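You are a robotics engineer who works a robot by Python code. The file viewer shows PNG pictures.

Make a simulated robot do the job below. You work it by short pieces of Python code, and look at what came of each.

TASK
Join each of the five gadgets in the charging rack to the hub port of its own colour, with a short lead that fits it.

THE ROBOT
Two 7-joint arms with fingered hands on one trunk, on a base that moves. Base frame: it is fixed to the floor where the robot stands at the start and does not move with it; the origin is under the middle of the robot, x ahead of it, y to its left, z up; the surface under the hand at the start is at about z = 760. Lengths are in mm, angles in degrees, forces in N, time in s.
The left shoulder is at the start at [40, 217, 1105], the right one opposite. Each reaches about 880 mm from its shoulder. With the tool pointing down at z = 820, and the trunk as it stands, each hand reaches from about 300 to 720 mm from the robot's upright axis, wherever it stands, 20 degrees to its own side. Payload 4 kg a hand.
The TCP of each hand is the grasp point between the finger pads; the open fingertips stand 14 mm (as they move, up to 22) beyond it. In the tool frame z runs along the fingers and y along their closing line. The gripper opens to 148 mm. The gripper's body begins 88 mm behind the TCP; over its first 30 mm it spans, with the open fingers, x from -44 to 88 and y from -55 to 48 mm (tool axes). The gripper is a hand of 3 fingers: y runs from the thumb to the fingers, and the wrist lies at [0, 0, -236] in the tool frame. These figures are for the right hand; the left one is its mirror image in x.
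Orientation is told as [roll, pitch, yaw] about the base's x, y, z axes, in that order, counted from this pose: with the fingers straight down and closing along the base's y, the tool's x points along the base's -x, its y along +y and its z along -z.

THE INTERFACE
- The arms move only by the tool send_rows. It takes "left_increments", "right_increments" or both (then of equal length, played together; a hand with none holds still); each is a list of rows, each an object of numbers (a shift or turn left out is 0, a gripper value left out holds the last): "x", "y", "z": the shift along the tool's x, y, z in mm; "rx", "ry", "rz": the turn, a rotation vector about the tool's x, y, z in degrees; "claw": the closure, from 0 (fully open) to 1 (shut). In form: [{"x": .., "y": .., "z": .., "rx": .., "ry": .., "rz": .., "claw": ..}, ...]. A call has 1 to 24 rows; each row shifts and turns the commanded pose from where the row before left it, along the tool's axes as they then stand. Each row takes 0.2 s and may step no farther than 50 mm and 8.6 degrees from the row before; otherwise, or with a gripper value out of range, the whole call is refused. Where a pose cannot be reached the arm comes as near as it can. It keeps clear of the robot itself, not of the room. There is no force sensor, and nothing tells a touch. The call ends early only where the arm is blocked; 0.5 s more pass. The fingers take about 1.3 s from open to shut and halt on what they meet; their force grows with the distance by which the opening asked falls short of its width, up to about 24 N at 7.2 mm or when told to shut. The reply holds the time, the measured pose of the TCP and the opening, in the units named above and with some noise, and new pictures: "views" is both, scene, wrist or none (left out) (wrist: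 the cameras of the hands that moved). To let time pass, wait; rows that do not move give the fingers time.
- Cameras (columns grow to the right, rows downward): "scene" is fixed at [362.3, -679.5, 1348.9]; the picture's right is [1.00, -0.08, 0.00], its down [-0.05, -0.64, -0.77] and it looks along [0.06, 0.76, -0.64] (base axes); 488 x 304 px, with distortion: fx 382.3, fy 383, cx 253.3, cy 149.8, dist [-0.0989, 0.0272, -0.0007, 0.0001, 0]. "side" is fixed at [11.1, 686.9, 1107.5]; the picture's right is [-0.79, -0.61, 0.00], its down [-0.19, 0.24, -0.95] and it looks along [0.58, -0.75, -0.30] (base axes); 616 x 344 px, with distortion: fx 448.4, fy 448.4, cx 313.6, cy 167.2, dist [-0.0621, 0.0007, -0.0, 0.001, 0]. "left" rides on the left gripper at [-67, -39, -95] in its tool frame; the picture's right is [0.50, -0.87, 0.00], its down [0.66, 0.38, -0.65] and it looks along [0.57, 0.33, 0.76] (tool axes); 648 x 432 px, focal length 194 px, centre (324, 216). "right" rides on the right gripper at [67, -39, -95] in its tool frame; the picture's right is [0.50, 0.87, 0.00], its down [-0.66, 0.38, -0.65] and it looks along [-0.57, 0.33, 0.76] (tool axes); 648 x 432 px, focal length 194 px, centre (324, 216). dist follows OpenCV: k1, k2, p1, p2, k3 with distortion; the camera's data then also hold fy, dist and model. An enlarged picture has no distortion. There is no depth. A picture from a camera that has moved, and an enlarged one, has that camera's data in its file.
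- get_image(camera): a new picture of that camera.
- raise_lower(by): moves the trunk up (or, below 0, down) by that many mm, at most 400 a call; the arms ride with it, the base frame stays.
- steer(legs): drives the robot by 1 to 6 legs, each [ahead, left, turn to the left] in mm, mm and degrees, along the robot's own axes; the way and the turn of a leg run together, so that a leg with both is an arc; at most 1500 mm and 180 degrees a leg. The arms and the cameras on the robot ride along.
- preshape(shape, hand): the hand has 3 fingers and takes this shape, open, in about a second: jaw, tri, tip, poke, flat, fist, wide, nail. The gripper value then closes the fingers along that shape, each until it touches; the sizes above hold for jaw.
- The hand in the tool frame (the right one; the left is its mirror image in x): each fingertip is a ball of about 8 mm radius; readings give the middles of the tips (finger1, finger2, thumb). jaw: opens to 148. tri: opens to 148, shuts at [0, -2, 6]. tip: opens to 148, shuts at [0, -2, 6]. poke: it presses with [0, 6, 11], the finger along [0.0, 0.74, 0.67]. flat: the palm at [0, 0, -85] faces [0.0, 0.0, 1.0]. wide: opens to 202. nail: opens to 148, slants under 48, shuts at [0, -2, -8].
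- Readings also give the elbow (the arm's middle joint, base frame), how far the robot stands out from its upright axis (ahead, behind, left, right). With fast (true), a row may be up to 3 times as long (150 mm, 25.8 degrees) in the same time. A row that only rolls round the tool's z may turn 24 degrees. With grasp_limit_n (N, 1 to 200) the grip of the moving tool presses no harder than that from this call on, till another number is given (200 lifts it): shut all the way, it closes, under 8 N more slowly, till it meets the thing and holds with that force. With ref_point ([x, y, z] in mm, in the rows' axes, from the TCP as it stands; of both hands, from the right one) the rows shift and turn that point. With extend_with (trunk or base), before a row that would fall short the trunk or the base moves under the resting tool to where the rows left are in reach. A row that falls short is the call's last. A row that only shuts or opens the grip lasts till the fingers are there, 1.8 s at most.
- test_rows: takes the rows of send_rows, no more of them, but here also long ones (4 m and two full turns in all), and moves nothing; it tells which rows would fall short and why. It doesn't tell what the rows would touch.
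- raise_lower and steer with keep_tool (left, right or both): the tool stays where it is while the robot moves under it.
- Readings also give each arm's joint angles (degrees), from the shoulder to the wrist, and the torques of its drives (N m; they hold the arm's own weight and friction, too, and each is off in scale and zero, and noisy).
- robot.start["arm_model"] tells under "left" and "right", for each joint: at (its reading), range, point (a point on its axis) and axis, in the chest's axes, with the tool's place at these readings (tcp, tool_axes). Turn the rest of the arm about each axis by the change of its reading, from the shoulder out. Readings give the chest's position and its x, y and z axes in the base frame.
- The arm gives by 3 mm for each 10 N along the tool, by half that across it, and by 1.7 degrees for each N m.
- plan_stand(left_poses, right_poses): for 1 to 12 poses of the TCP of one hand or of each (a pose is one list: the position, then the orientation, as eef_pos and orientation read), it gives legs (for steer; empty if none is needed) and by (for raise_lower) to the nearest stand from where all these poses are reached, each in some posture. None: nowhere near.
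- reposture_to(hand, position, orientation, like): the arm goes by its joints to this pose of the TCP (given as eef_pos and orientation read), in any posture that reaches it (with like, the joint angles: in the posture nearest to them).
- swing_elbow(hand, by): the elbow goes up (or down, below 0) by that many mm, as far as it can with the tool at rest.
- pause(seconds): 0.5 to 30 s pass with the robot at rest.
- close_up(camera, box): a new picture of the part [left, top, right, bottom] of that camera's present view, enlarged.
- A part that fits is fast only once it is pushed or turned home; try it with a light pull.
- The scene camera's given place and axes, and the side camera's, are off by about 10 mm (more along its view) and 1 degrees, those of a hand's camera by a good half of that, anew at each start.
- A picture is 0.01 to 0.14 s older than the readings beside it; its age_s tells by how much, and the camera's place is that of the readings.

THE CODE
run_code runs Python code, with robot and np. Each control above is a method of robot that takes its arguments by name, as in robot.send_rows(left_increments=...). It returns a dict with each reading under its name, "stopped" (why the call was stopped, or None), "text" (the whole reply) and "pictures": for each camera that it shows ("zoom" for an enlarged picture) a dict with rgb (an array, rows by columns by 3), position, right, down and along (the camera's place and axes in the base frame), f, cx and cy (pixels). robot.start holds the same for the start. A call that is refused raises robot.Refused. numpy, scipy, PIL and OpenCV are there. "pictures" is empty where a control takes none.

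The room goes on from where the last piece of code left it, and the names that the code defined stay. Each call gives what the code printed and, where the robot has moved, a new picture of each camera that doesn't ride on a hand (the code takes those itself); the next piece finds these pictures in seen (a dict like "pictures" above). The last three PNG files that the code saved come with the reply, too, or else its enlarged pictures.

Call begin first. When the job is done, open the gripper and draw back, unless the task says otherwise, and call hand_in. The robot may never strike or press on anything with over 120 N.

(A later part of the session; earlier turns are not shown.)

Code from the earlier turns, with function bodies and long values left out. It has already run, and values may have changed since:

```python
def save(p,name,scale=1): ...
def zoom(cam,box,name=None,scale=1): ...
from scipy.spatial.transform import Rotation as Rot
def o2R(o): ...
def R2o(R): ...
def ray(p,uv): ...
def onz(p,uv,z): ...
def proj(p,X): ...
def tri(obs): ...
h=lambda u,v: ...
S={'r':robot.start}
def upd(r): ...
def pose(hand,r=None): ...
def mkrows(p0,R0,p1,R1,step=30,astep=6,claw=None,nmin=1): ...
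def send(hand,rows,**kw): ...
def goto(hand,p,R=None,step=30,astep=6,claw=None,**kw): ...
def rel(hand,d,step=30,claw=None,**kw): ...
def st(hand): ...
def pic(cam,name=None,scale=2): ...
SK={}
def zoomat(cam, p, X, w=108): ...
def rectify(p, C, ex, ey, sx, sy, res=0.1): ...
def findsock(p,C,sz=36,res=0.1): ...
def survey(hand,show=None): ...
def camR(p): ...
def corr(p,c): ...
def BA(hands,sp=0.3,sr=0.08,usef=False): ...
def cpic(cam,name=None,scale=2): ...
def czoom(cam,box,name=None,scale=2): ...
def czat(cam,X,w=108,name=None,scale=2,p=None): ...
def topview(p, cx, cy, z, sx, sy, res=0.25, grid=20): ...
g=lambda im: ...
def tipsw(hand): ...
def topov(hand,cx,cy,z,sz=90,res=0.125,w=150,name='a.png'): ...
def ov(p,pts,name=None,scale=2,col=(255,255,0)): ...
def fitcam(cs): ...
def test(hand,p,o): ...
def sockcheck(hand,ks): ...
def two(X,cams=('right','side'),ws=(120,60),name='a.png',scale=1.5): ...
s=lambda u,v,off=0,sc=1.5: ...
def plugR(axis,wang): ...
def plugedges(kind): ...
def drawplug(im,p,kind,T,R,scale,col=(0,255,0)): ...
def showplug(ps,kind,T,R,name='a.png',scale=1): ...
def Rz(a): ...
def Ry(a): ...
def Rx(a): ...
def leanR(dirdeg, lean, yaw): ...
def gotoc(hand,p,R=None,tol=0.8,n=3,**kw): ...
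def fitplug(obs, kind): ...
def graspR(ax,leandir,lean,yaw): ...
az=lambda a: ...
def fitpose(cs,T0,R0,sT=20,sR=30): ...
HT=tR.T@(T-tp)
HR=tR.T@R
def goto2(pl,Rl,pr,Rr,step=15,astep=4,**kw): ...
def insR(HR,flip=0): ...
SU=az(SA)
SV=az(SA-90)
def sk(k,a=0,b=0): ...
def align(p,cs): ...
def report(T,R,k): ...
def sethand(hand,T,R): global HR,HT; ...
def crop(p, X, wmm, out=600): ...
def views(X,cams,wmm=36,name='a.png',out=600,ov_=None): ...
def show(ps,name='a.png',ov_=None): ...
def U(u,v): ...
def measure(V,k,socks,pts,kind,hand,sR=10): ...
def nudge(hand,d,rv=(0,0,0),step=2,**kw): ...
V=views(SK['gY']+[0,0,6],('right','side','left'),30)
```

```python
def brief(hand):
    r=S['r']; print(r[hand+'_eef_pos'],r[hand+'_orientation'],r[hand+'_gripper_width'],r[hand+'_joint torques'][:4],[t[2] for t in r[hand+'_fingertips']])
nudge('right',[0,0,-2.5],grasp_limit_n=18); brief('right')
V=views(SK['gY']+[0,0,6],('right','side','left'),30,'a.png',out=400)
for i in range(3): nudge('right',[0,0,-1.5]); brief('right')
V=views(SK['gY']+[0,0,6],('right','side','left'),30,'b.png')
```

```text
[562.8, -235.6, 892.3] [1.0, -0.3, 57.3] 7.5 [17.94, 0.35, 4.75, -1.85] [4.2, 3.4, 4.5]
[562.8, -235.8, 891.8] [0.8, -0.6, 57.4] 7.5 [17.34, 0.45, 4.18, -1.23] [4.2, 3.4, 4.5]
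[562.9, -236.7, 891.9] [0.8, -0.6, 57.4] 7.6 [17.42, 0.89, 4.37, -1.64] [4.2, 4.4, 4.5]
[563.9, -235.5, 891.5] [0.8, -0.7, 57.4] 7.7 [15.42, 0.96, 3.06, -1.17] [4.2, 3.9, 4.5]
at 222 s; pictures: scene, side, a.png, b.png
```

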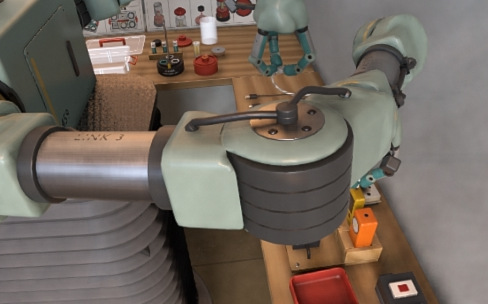

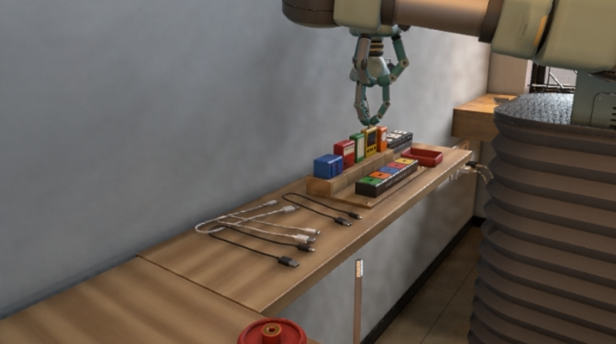

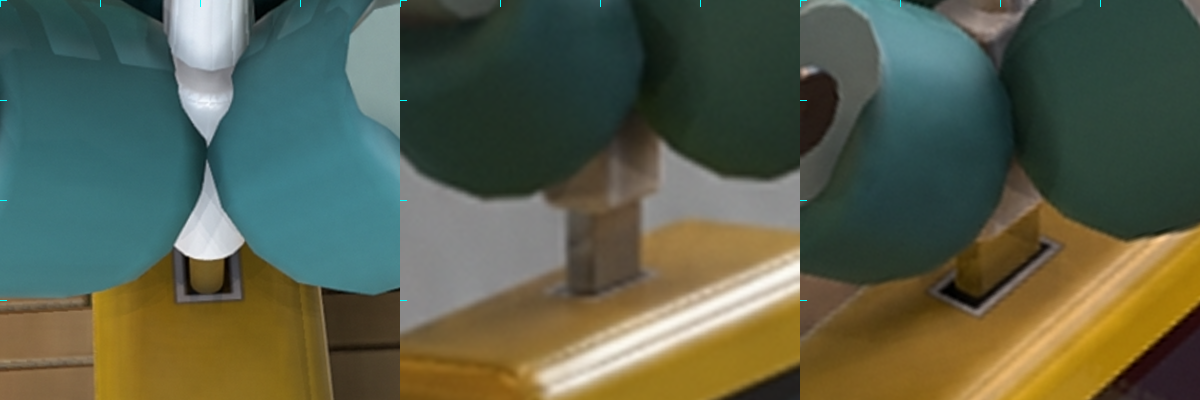

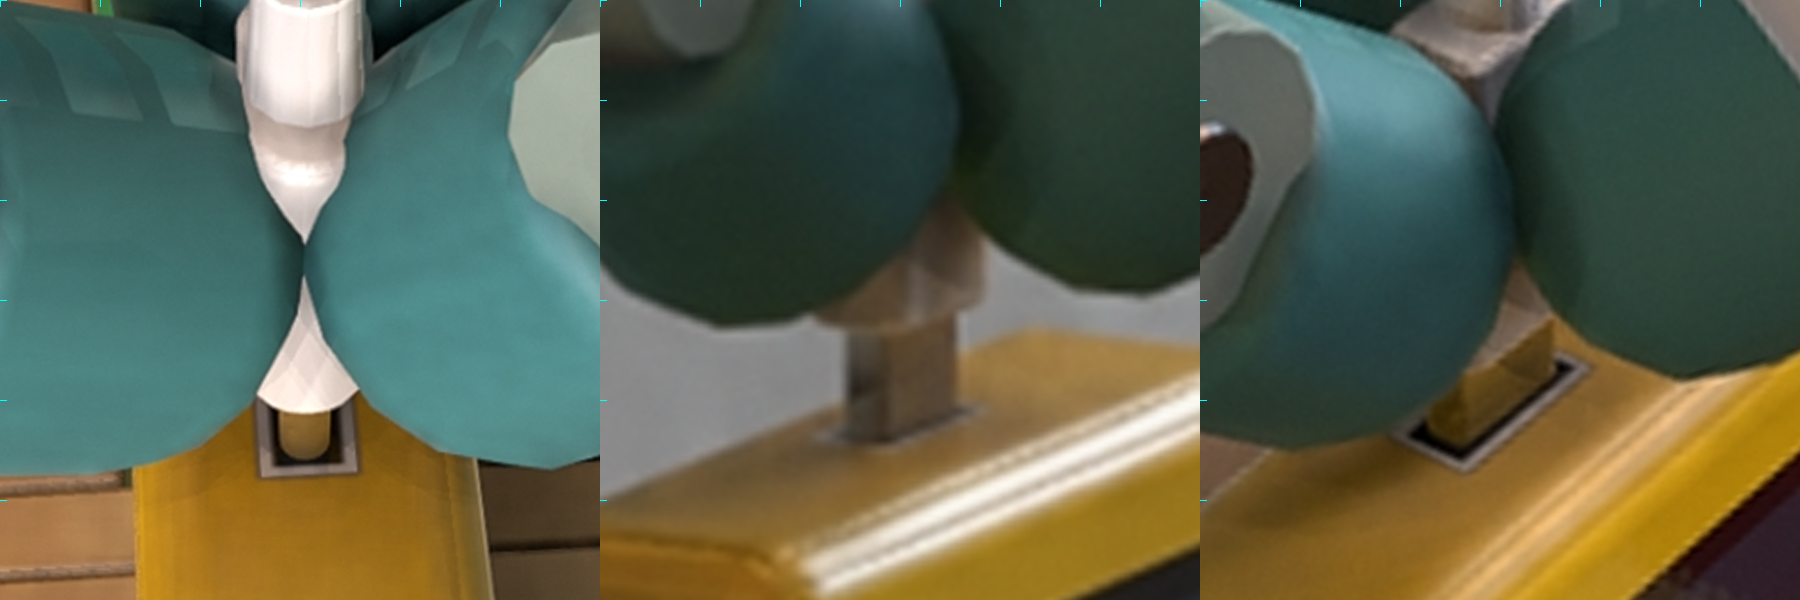

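```python
for i in range(3): nudge('right',[0,0,-1.5],grasp_limit_n=24); brief('right')
V=views(SK['gY']+[0,0,6],('right','side','left'),30,'b.png')
```

```text
[563.4, -236.3, 889.3] [0.9, -0.6, 57.3] 8.2 [15.25, 0.67, 4.17, -0.54] [4.2, 3.4, 4.2]
[564.0, -235.3, 890.3] [0.9, -0.6, 57.3] 8.0 [14.76, 0.73, 2.93, -1.12] [4.2, 3.4, 4.2]
[563.5, -235.1, 885.9] [0.9, -0.6, 57.4] 8.0 [14.78, 1.34, 3.52, -1.28] [4.2, 3.4, 4.1]
at 224 s; pictures: scene, side, b.png
```

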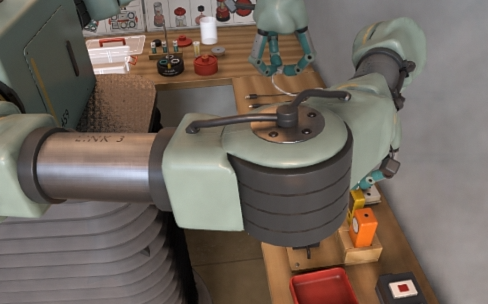

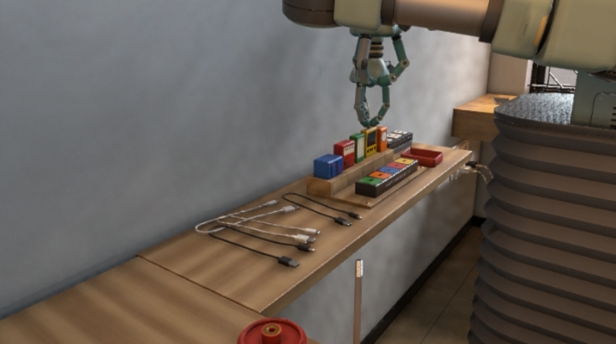

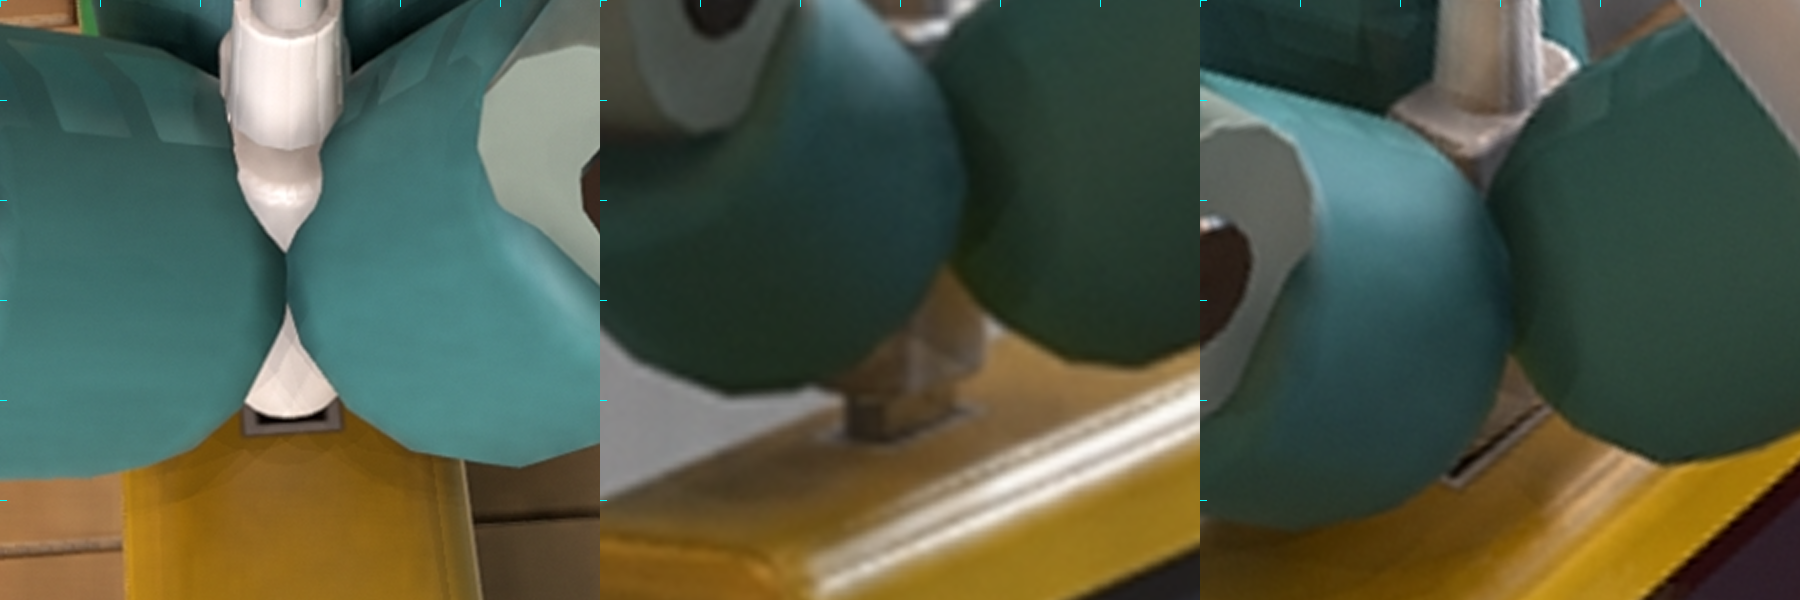

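```python
for i in range(4): nudge('right',[0,0,-1.5]); brief('right')
V=views(SK['gY']+[0,0,6],('right','side','left'),30,'b.png')
```

```text
[563.0, -236.1, 885.4] [0.9, -0.6, 57.3] 7.8 [15.2, 0.78, 3.59, -0.93] [4.2, 3.4, 4.1]
[563.2, -236.1, 885.2] [0.9, -0.6, 57.3] 7.8 [15.19, 0.05, 2.42, -0.93] [4.2, 3.4, 4.1]
[563.4, -236.0, 884.9] [0.9, -0.6, 57.3] 7.9 [13.55, 0.37, 2.08, -1.13] [4.2, 3.4, 3.4]
[563.5, -236.5, 885.2] [0.8, -0.6, 57.3] 7.9 [12.6, -0.41, 2.13, -0.83] [4.2, 3.4, 3.6]
at 227 s; pictures: scene, side, b.png
```

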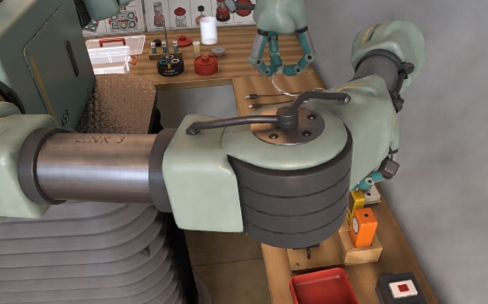

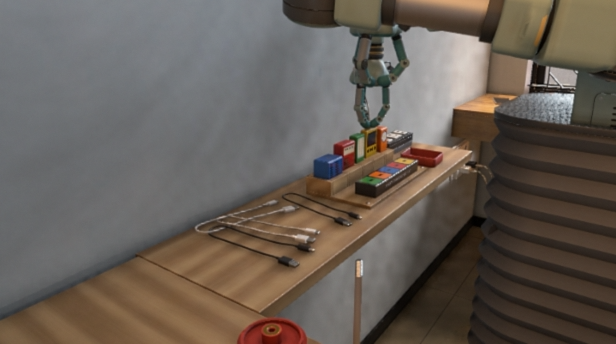

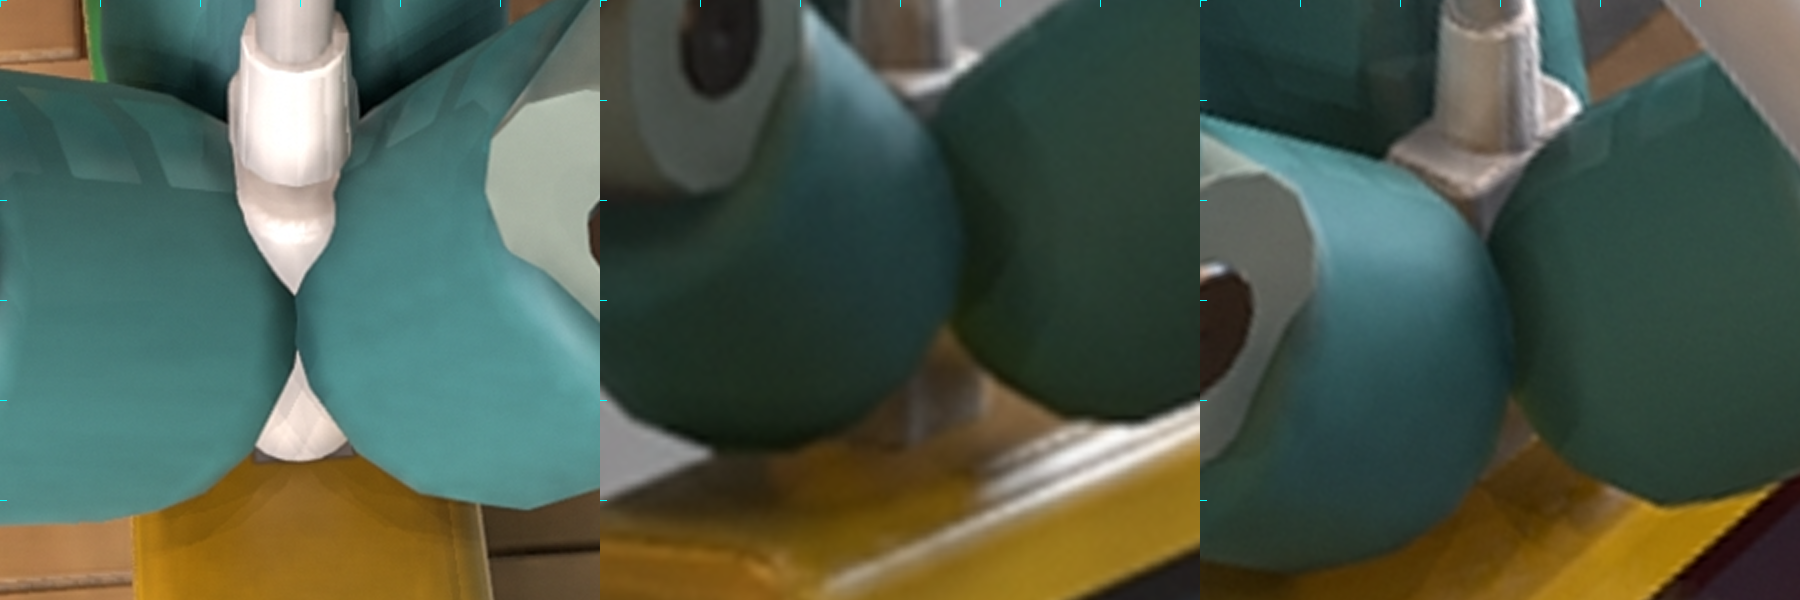

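```python
nudge('right',[0,0,8.0]); brief('right')
nudge('right',[0,0,2.5]); brief('right')
V=views(SK['gY']+[0,0,6],('side',),30,'a.png',out=400)
nudge('right',[0,0,-1.5]); send('right',[{'claw':0.8}]); upd(robot.pause(seconds=0.5)); brief('right')
V=views(SK['gY']+[0,0,12],('right','side','left'),44,'b.png')
cpic('right','c.png',1.5);
```

```text
[562.2, -236.8, 885.3] [0.8, -0.4, 57.4] 7.9 [18.32, 1.62, 5.74, -0.66] [4.2, 3.4, 3.6]
[562.4, -235.3, 886.7] [0.9, -0.4, 57.4] 7.9 [19.86, 0.52, 6.45, -1.45] [4.2, 3.4, 3.6]
[561.8, -234.4, 886.3] [1.0, -0.5, 57.3] 30.7 [19.96, 1.02, 6.43, -0.97] [4.4, 6.3, 6.1]
at 234 s; pictures: scene, side, a.png, b.png, c.png
```

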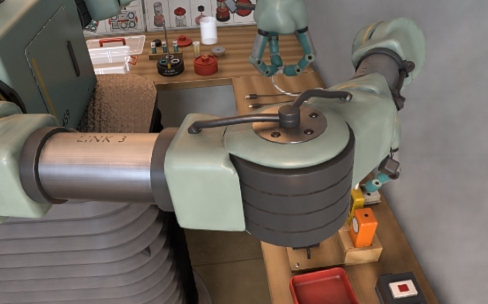

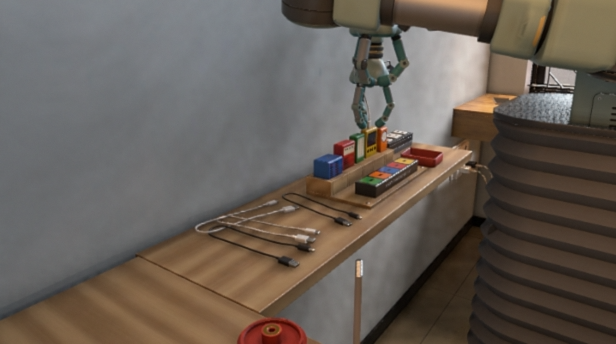

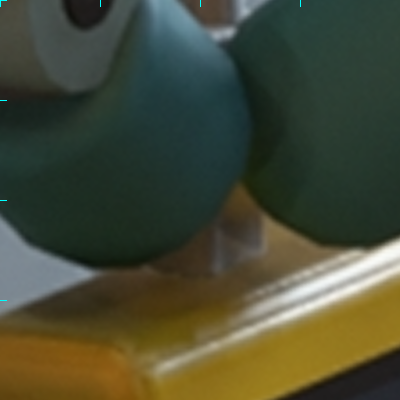

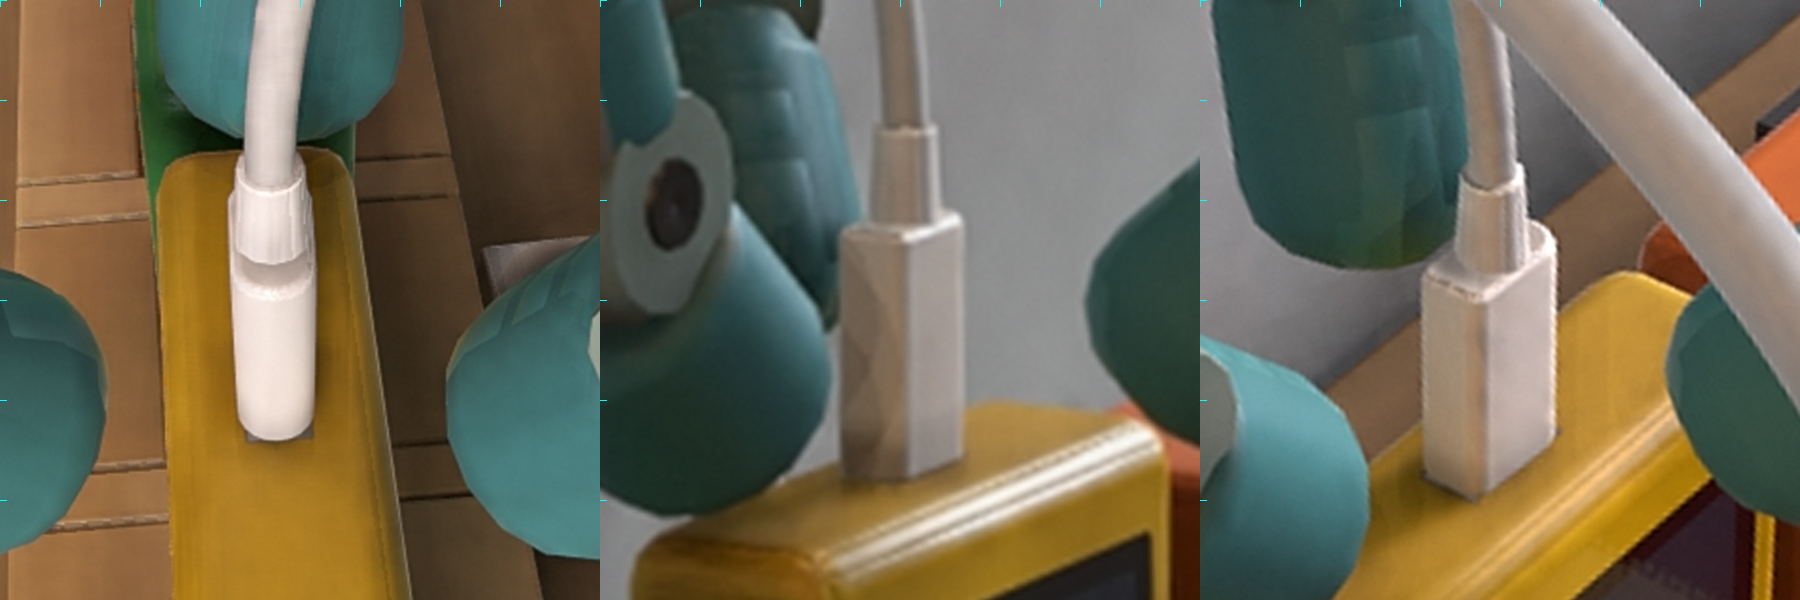

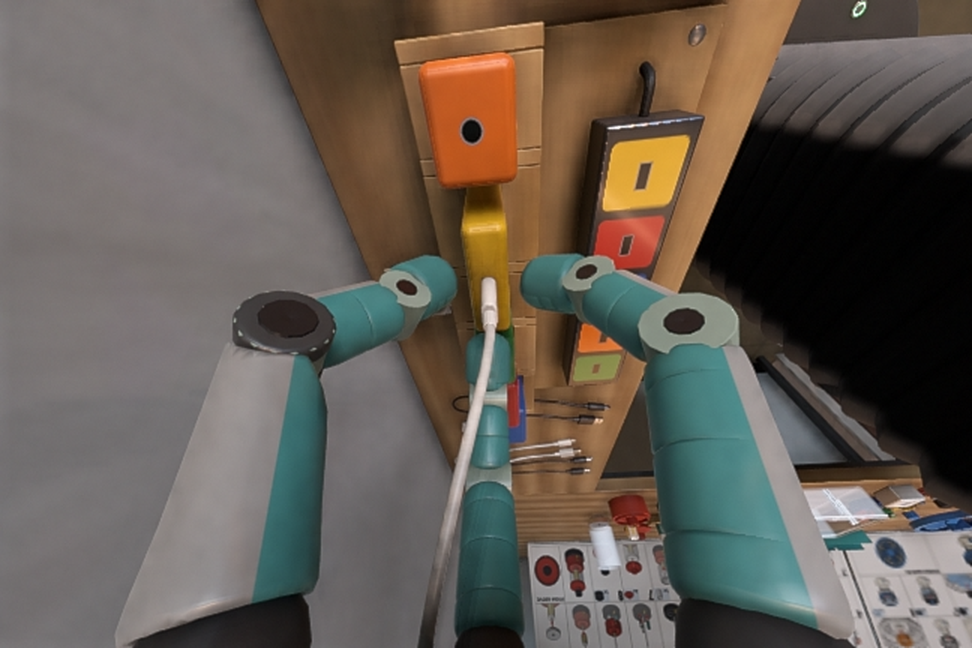

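```python
send('right',[{'claw':0.65}])
tp,tR=pose('right')
goto('right',tp+[0,-5,70],step=10)
goto2([450,-10,1080],[0,0,200],[520,-330,1060],[0,0,40]); st('left')
z=czoom('side',[270,0,470,200],'a.png',1.5)
cpic('right','b.png',1.5); czat('left',pose('left')[0],160,'c.png',1);
```

```text
left t 238.9 pos [449.6, -10.5, 1080.8] ori [0.0, -0.2, -160.2] w 15.0 tips [[-12.4, 4.5, -8.3], [14.4, 9.8, -8.1], [0.2, -13.9, -8.9]] 
   q [108.8, 31.7, -76.2, 100.2, -123.9, 141.2, 129.3] tau [14.06, -0.32, 6.75, -1.98, 0.08, 0.19, -0.05] elb [348.4, 230.2, 1215.5]
at 239 s; pictures: scene, side, a.png, b.png, c.png
```

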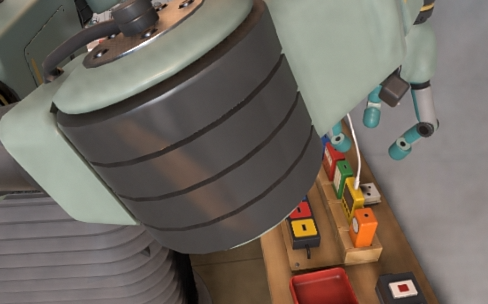

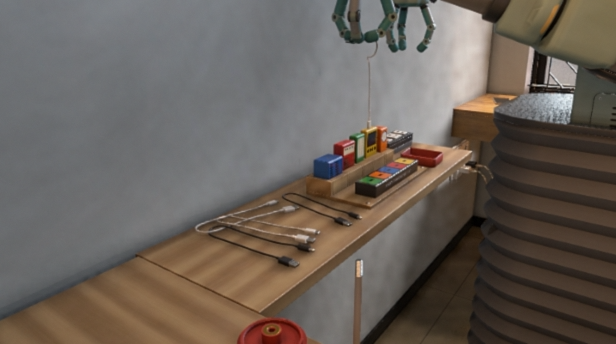

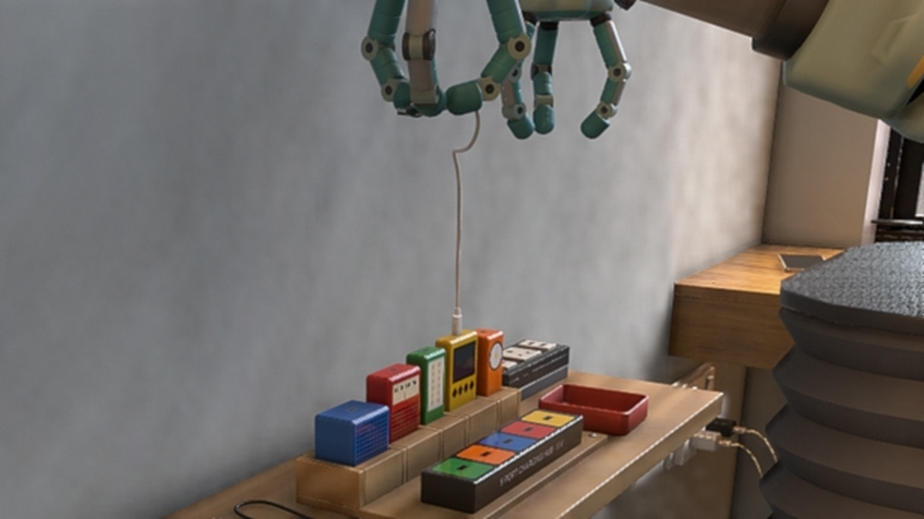

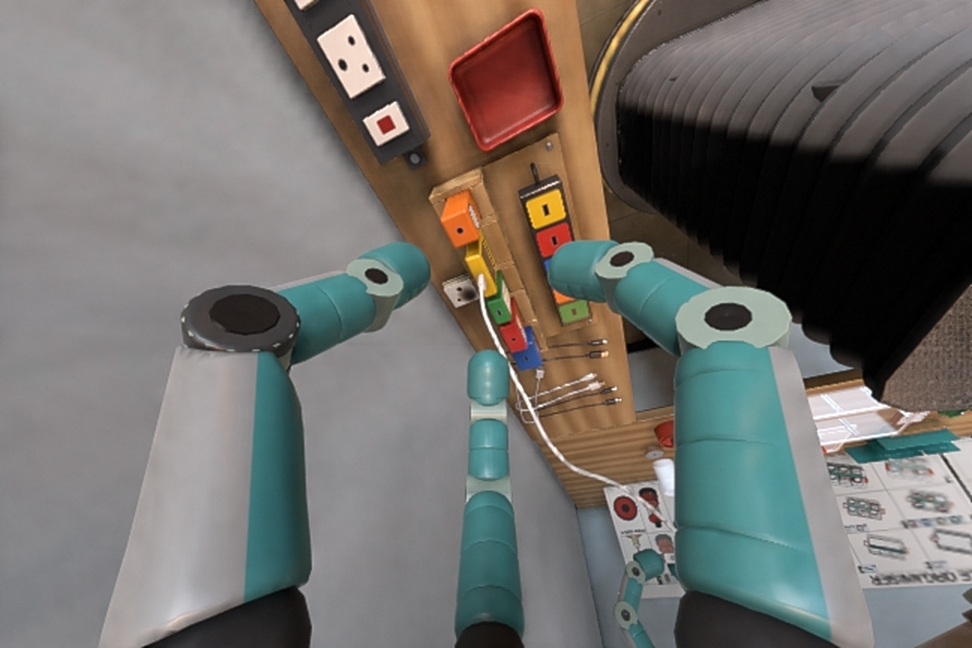

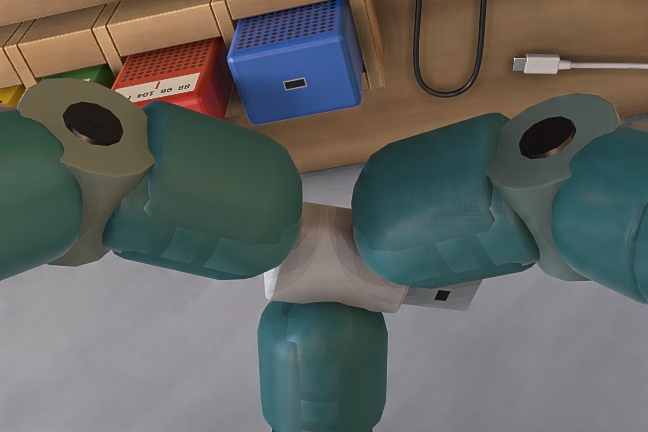

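```python
def cord3d(p1,pl1,p2,pl2):
    pl2=np.array(pl2,float); dense=np.concatenate([np.linspace(a,b,30,endpoint=False) for a,b in zip(pl2[:-1],pl2[1:])]+[pl2[-1:]])
    out=[]
    for uv in pl1:
        c=[tri([(p1,uv),(p2,w)]) for w in dense]; i=int(np.argmin([r[0] for X,r in c])); out.append(c[i][0]); print(np.round(uv),c[i][0],'%.1f'%c[i][1][0])
    return np.array(out)
pr=cpic('right')
Cd=cord3d(z,np.array([(457,310),(458,250),(459,190),(455,154),(470,146),(478,125)])/1.5,pr,np.array([(482,290),(488,320),(505,360),(530,412),(545,440),(562,460),(590,476),(625,490),(672,525)])/1.5)
print(np.cumsum(np.linalg.norm(np.diff(Cd,axis=0),axis=1)))
```

```text
[305. 207.] [ 562.18 -237.25  892.31] 0.1
[305. 167.] [ 554.1  -222.12  951.37] 0.1
[306. 127.] [ 538.14 -193.79 1008.54] 0.1
[303. 103.] [ 522.18 -158.77 1041.87] 0.0
[313.  97.] [ 523.35 -184.68 1046.85] 0.1
[319.  83.] [ 449.93  -69.86 1070.76] 0.0
[ 61.5  127.27 178.18 204.59 342.96]
at 239 s; pictures: none, as the robot has not moved
```

```python
Rh=leanR(220,40,70); K=np.array([521,-158,1041.]); G=K+12*Rh[:,2]-5*(Rh@az(30))
print(G,R2o(Rh),test('right',G-70*Rh[:,2],Rh)['text'][:60])
send('right',[{'claw':0.6}])
goto('right',G-70*Rh[:,2],Rh); goto('right',G,Rh,step=10); st('right')
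cpic('right','a.png',1.5); z=czoom('side',[290,0,470,160],'b.png',1.5)
```

```text
[ 529.84 -150.58 1035.02] [-22.76 -33.83  77.  ] every row is in reach
right fingertips at the last pose, as 
right t 243.5 pos [530.6, -150.3, 1035.5] ori [-22.6, -34.2, 76.8] w 59.7 tips [[33.1, 19.6, 6.0], [-31.9, 18.5, 5.9], [-1.0, -37.8, 5.6]] 
   q [98.8, 29.0, -79.1, 114.6, -131.6, 86.7, 84.1] tau [16.32, 0.17, 6.38, -1.86, -0.67, -0.47, -0.08] elb [368.4, -518.8, 1161.7]
at 244 s; pictures: scene, side, a.png, b.png
```

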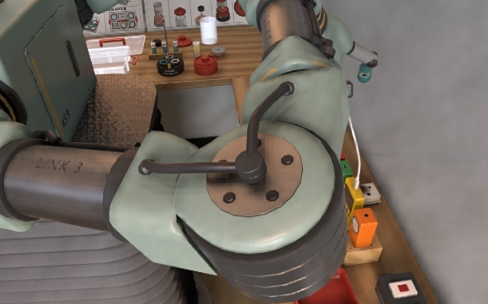

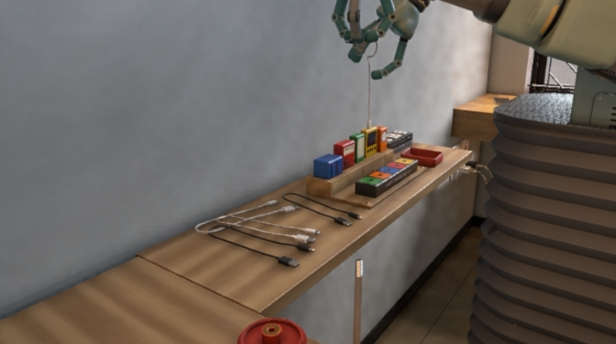

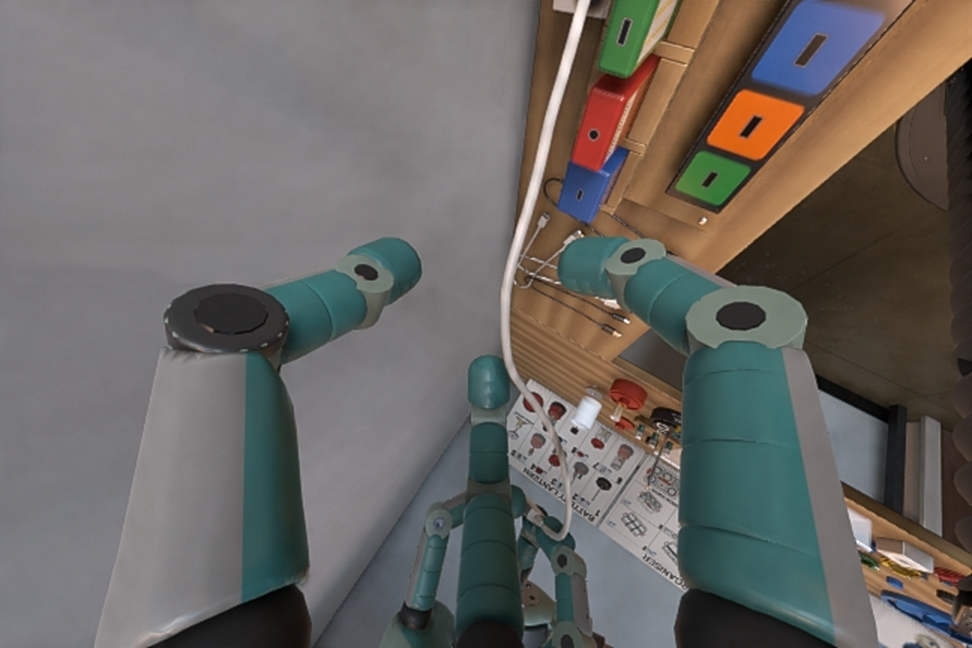

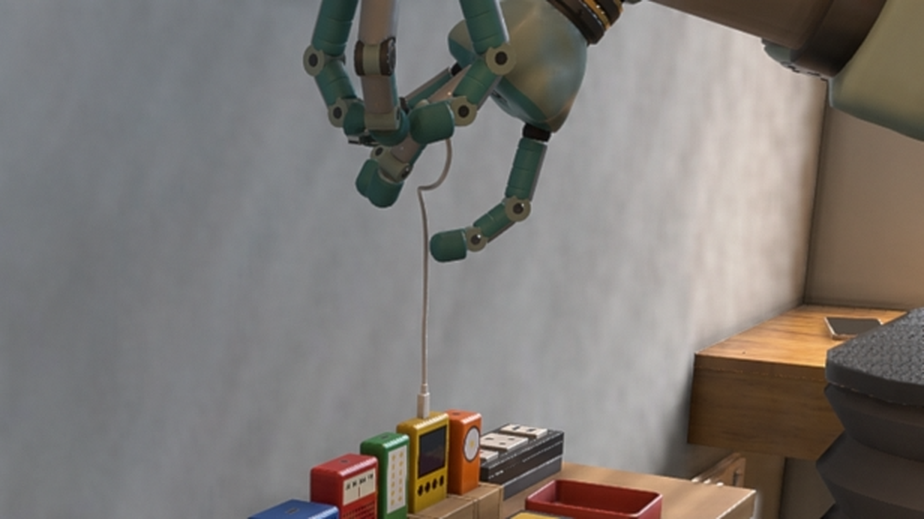

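```python
send('right',[{'claw':1.0}],grasp_limit_n=5); brief('right')
Rl=leanR(80,35,200); print(test('left',[462,-105,925],Rl)['text'][:60])
goto2([462,-105,925],Rl,[485,-185,1055],None,step=10); st('left'); st('right')
cpic('right','a.png',1.5); z=czoom('side',[270,0,470,200],'b.png',1.5)
```

```text
[530.4, -150.0, 1035.3] [-22.6, -34.2, 76.8] 0.0 [16.11, 0.34, 6.05, -1.44] [6.9, 8.0, 7.3]
every row is in reach
left fingertips at the last pose, as n
left t 250.8 pos [462.4, -104.7, 924.7] ori [31.4, -16.6, -164.5] w 14.6 tips [[-12.4, 4.5, -8.3], [14.4, 9.8, -8.1], [0.2, -13.9, -8.9]] 
   q [65.6, 31.0, -49.7, 105.7, -121.3, 110.7, 143.0] tau [13.72, 2.58, 6.8, 0.89, 0.48, 0.02, -0.03] elb [345.5, 236.1, 989.9]
right t 250.8 pos [486.7, -185.1, 1054.3] ori [-22.6, -34.2, 76.8] w 0.0 tips [[7.6, 5.0, 6.1], [-6.2, 3.8, 6.6], [0.2, -5.1, 6.6]] 
   q [101.7, 35.3, -76.6, 124.5, -128.7, 90.1, 86.6] tau [15.51, 0.09, 6.31, -1.77, -0.79, -0.34, -0.05] elb [346.4, -555.2, 1174.6]
at 251 s; pictures: scene, side, a.png, b.png
```

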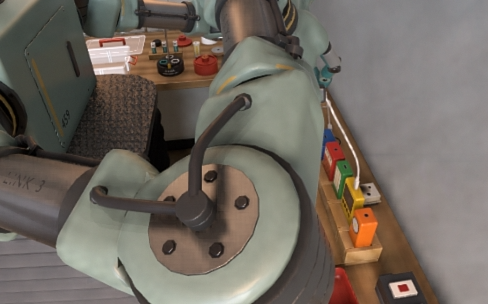

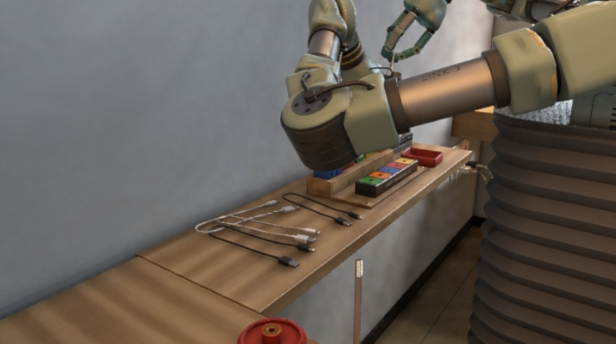

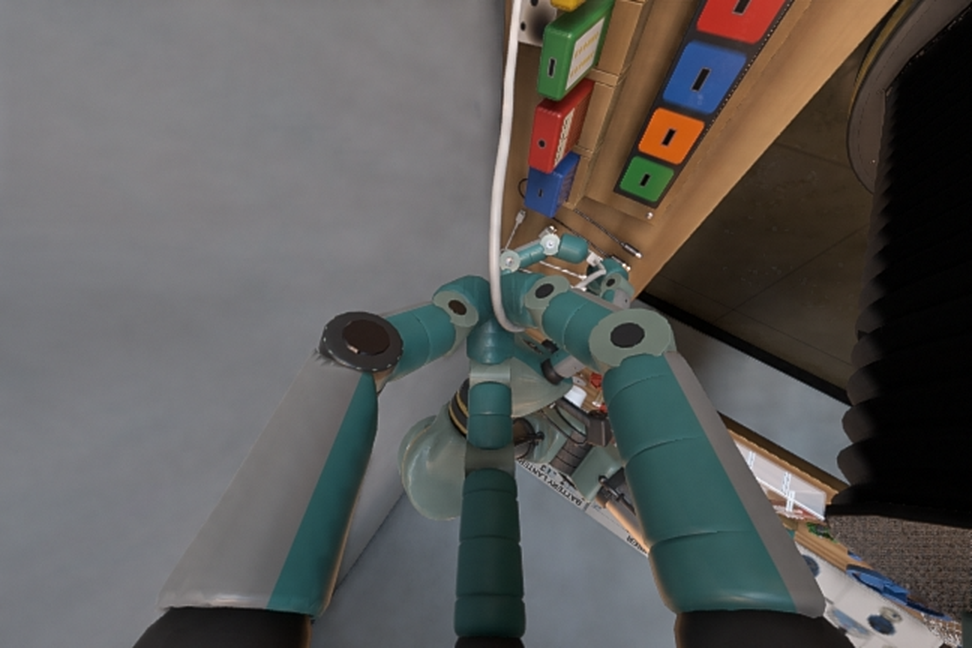

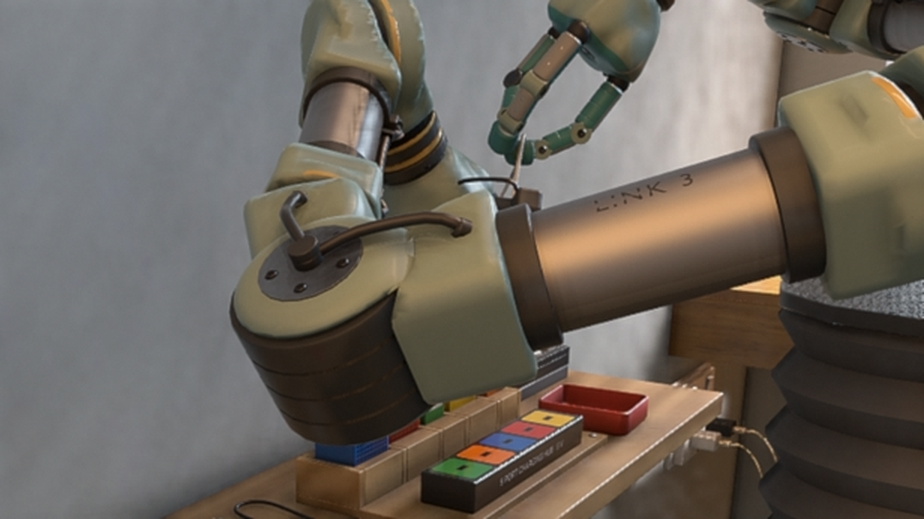

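```python
r=upd(robot.swing_elbow(hand='left',by=150)); st('left')
send('left',[{'claw':0.78}]); upd(robot.pause(seconds=0.5))
send('left',[{'claw':0.6}]); 
goto('left',[455,-50,960],step=10); upd(robot.preshape(shape='tip',hand='left')); send('left',[{'claw':0.6}]); upd(robot.pause(seconds=2)); st('left')
cpic('left','a.png',1.5); z=czoom('side',[270,0,470,200],'b.png',1.5)
```

```text
left t 252.7 pos [462.8, -104.6, 925.0] ori [31.4, -16.6, -164.5] w 14.5 tips [[-12.4, 4.5, -8.3], [14.4, 9.8, -8.1], [0.2, -13.9, -8.9]] 
   q [94.3, 39.1, -95.0, 105.8, -84.9, 68.3, 151.3] tau [13.2, 1.07, 7.75, -0.68, 0.31, 0.13, -0.02] elb [342.8, 270.9, 1135.8]
left t 262.7 pos [455.4, -50.8, 959.1] ori [31.4, -16.6, -164.5] w 59.9 tips [[-31.8, 18.9, 6.0], [32.7, 18.5, 6.6], [0.4, -38.0, 6.6]] 
   q [97.8, 46.7, -93.7, 107.4, -81.8, 75.1, 144.2] tau [13.24, 0.59, 7.54, -0.57, 0.43, 0.03, -0.04] elb [311.2, 309.3, 1147.2]
at 263 s; pictures: scene, side, a.png, b.png
```

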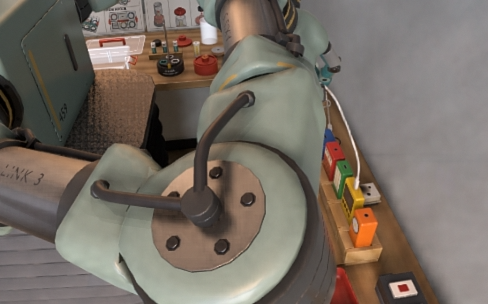

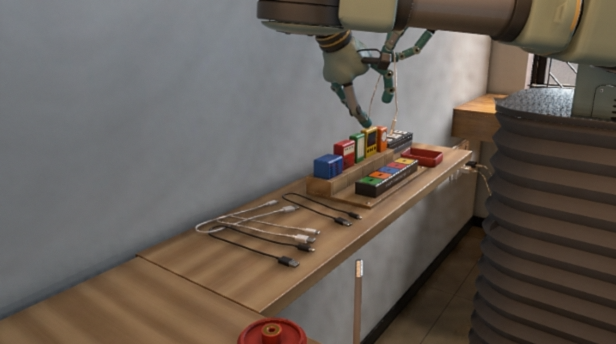

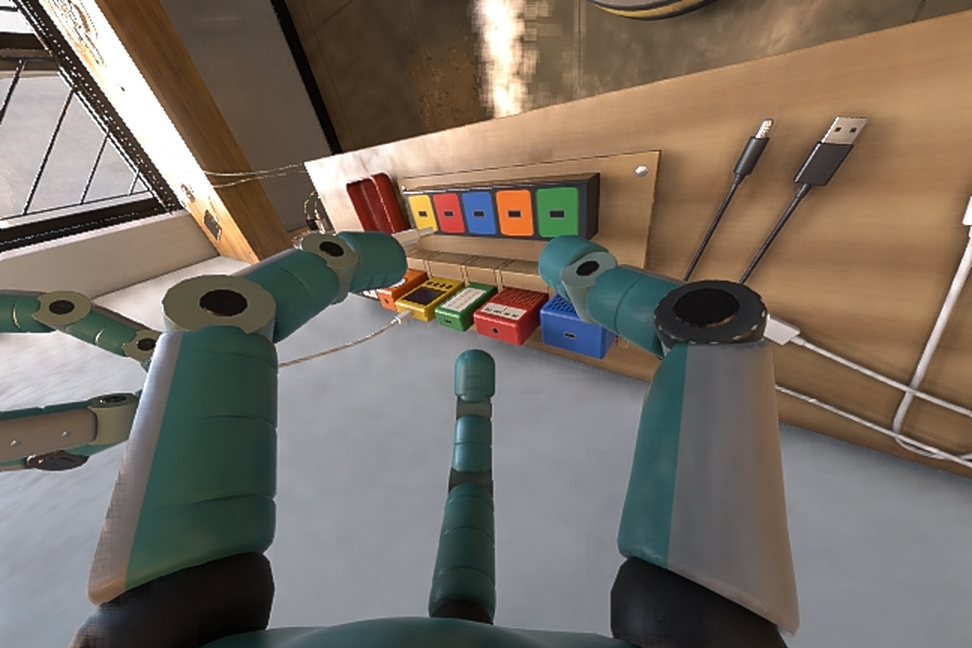

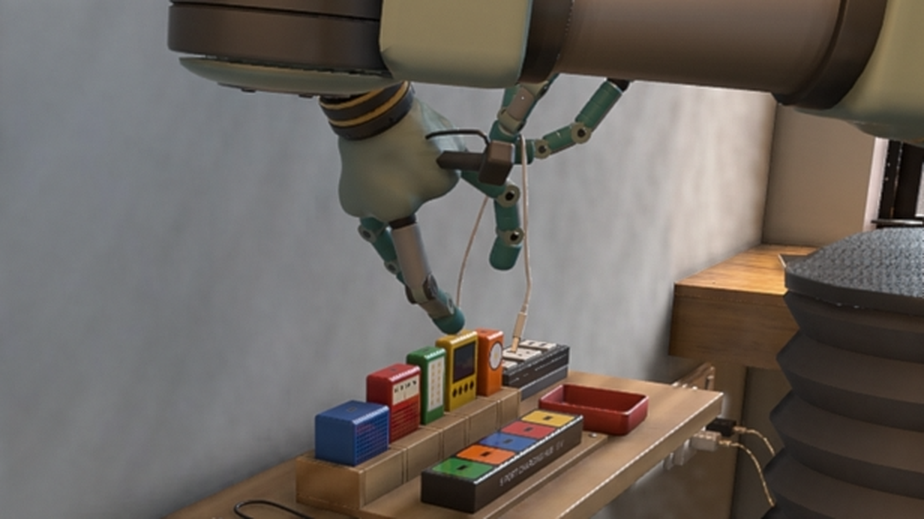

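```python
pl=cpic('left')
X,res=tri([(z,s(515,352)),(pl,s(433,231))]); print(X,res)
goto('right',[468,-180,1068],step=4); upd(robot.pause(seconds=2))
goto('left',[455,-70,930],step=10)
V=views(X+[-15,5,45],('left','side'),100)
```

```text
[ 454.6  -149.5   884.46] [1.29 1.29]
at 268 s; pictures: scene, side, a.png
```

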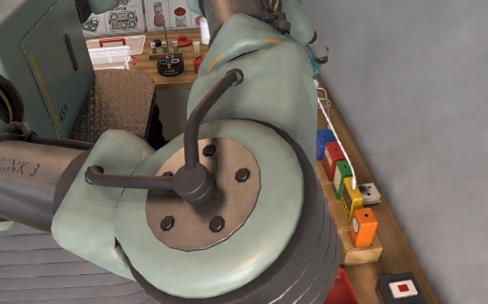

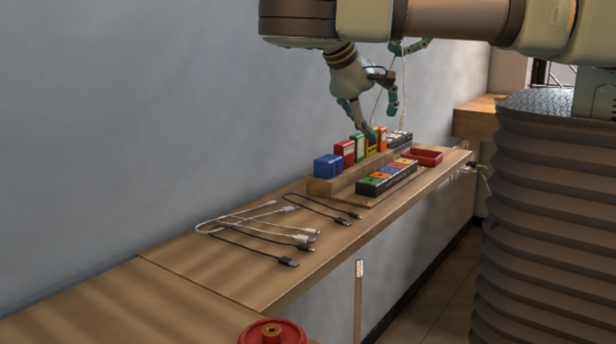

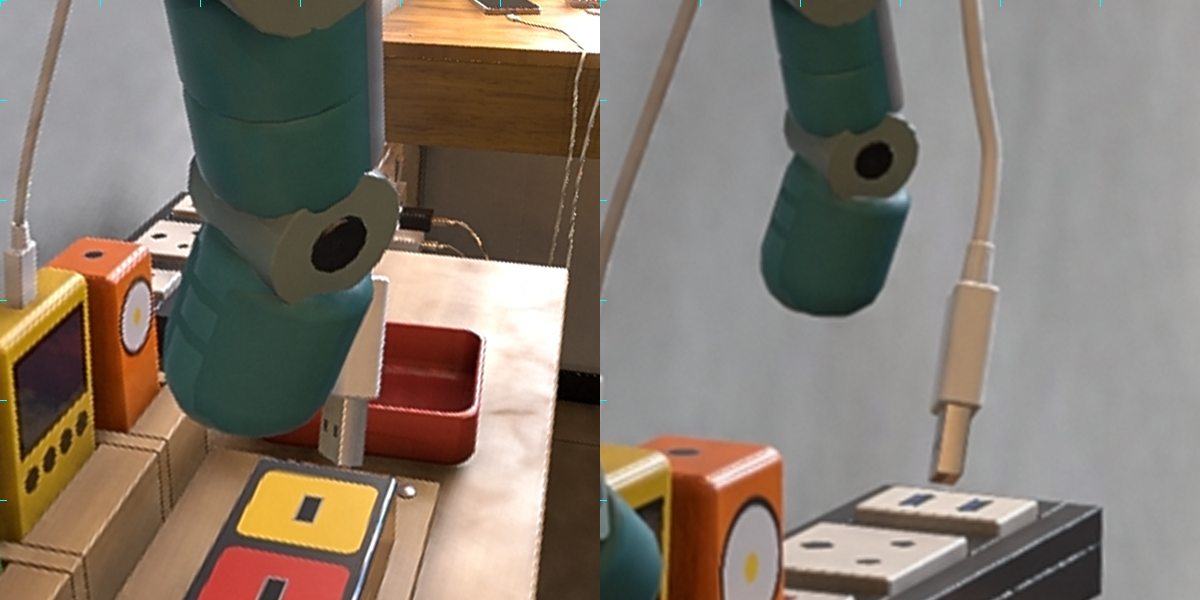

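```python
X,res=tri([(V[0],U(341,462)),(V[1],U(946,478))]); print(X,res)
Rg=leanR(117,22,207)
goto('left',X+[0,0,45]+45*az(117),Rg,step=10); st('left')
V=views(X+[0,0,20],('left','side','right'),70)
```

```text
[ 431.16 -143.67  899.85] [0.6 0.6]
left t 269.5 pos [412.3, -103.0, 945.2] ori [21.7, -0.1, -153.0] w 59.9 tips [[-31.8, 18.9, 6.0], [32.7, 18.5, 6.6], [0.4, -38.0, 6.6]] 
   q [78.1, 31.7, -63.7, 128.4, -134.8, 114.2, 172.0] tau [12.25, 1.44, 6.06, 0.03, -0.08, 0.04, -0.13] elb [360.9, 232.1, 1061.3]
at 270 s; pictures: scene, side, a.png
```

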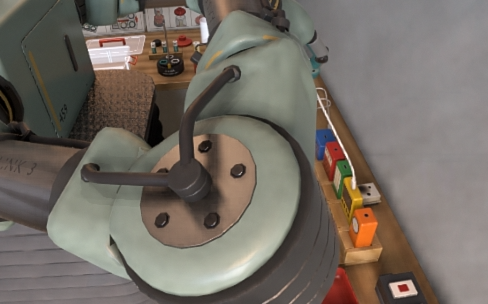

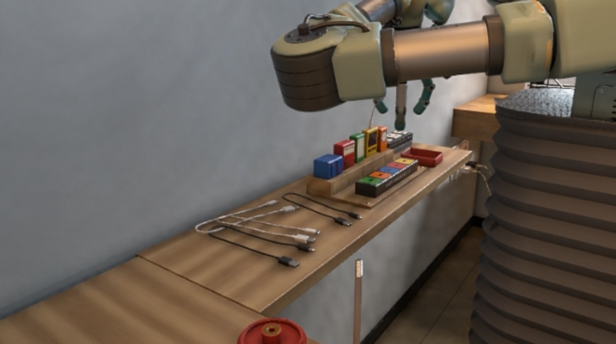

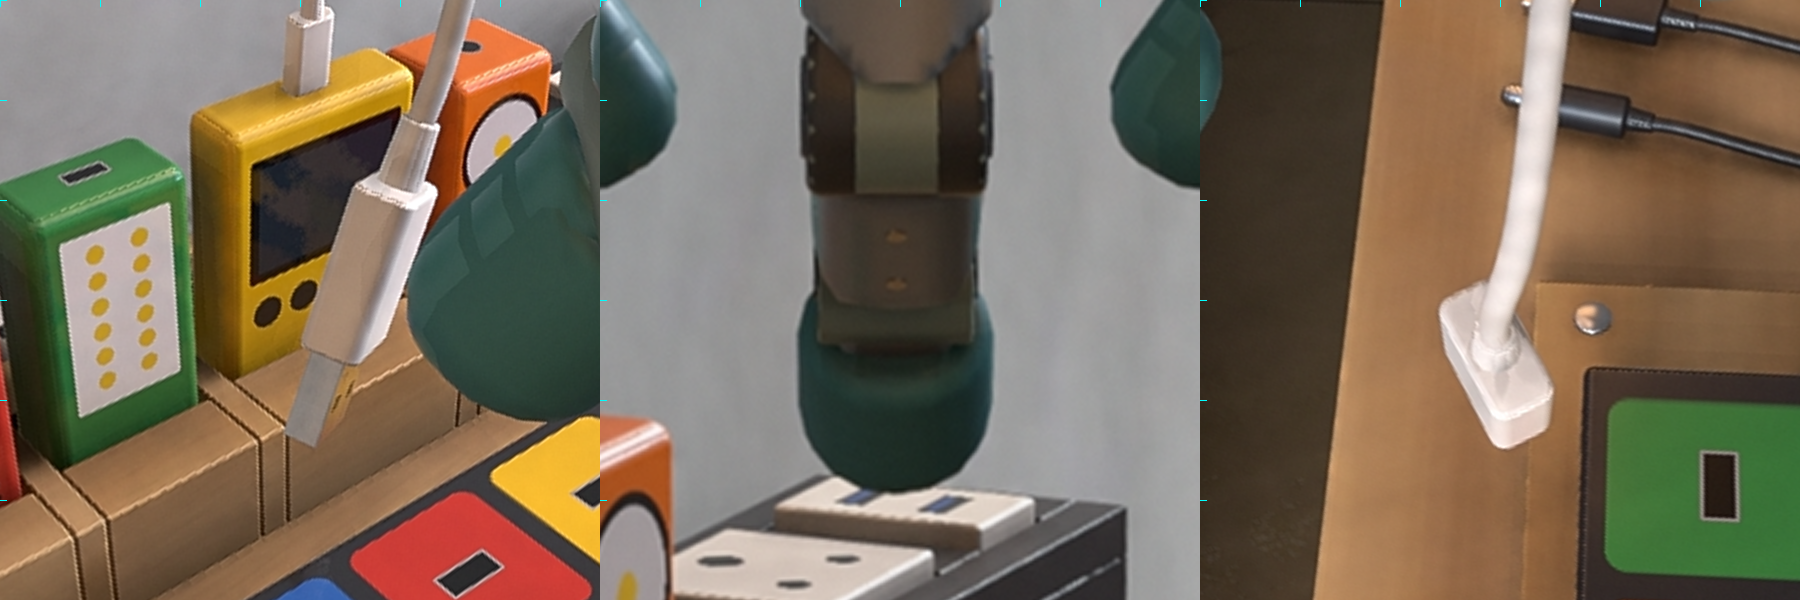

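```python
def fitv(V,pts,kind,T0,R0,name='a.png',sR=30):
    T,R=fitpose([(V[int(u//600)],U(u,v),m) for u,v,m in pts],T0,R0,sR=sR)
    print('tip',T,'axis',R[:,2],'width az %.1f'%np.degrees(np.arctan2(R[1,0],R[0,0])))
    show(V,name,lambda im,p:drawplug(im,p,kind,T,R,1)); return T,R
T,R=fitv(V,[(285,432,(6,2.25,0)),(315,447,(6,-2.25,0)),(423,121,(0,0,-40)),(1496,345,(0,0,-40)),(1460,291,(7.5,0,-32.5)),(1527,409,(-7.5,0,-32.5))],'A',X,plugR([0,0,-1],117))
```

```text
res mm [-0.36  0.1   0.21  0.01 -0.21 -0.27 -0.06 -0.19 -0.19  0.11 -0.04  0.35]
tip [ 428.78 -143.61  901.99] axis [-0.09  0.46 -0.88] width az 128.9
at 270 s; pictures: a.png
```

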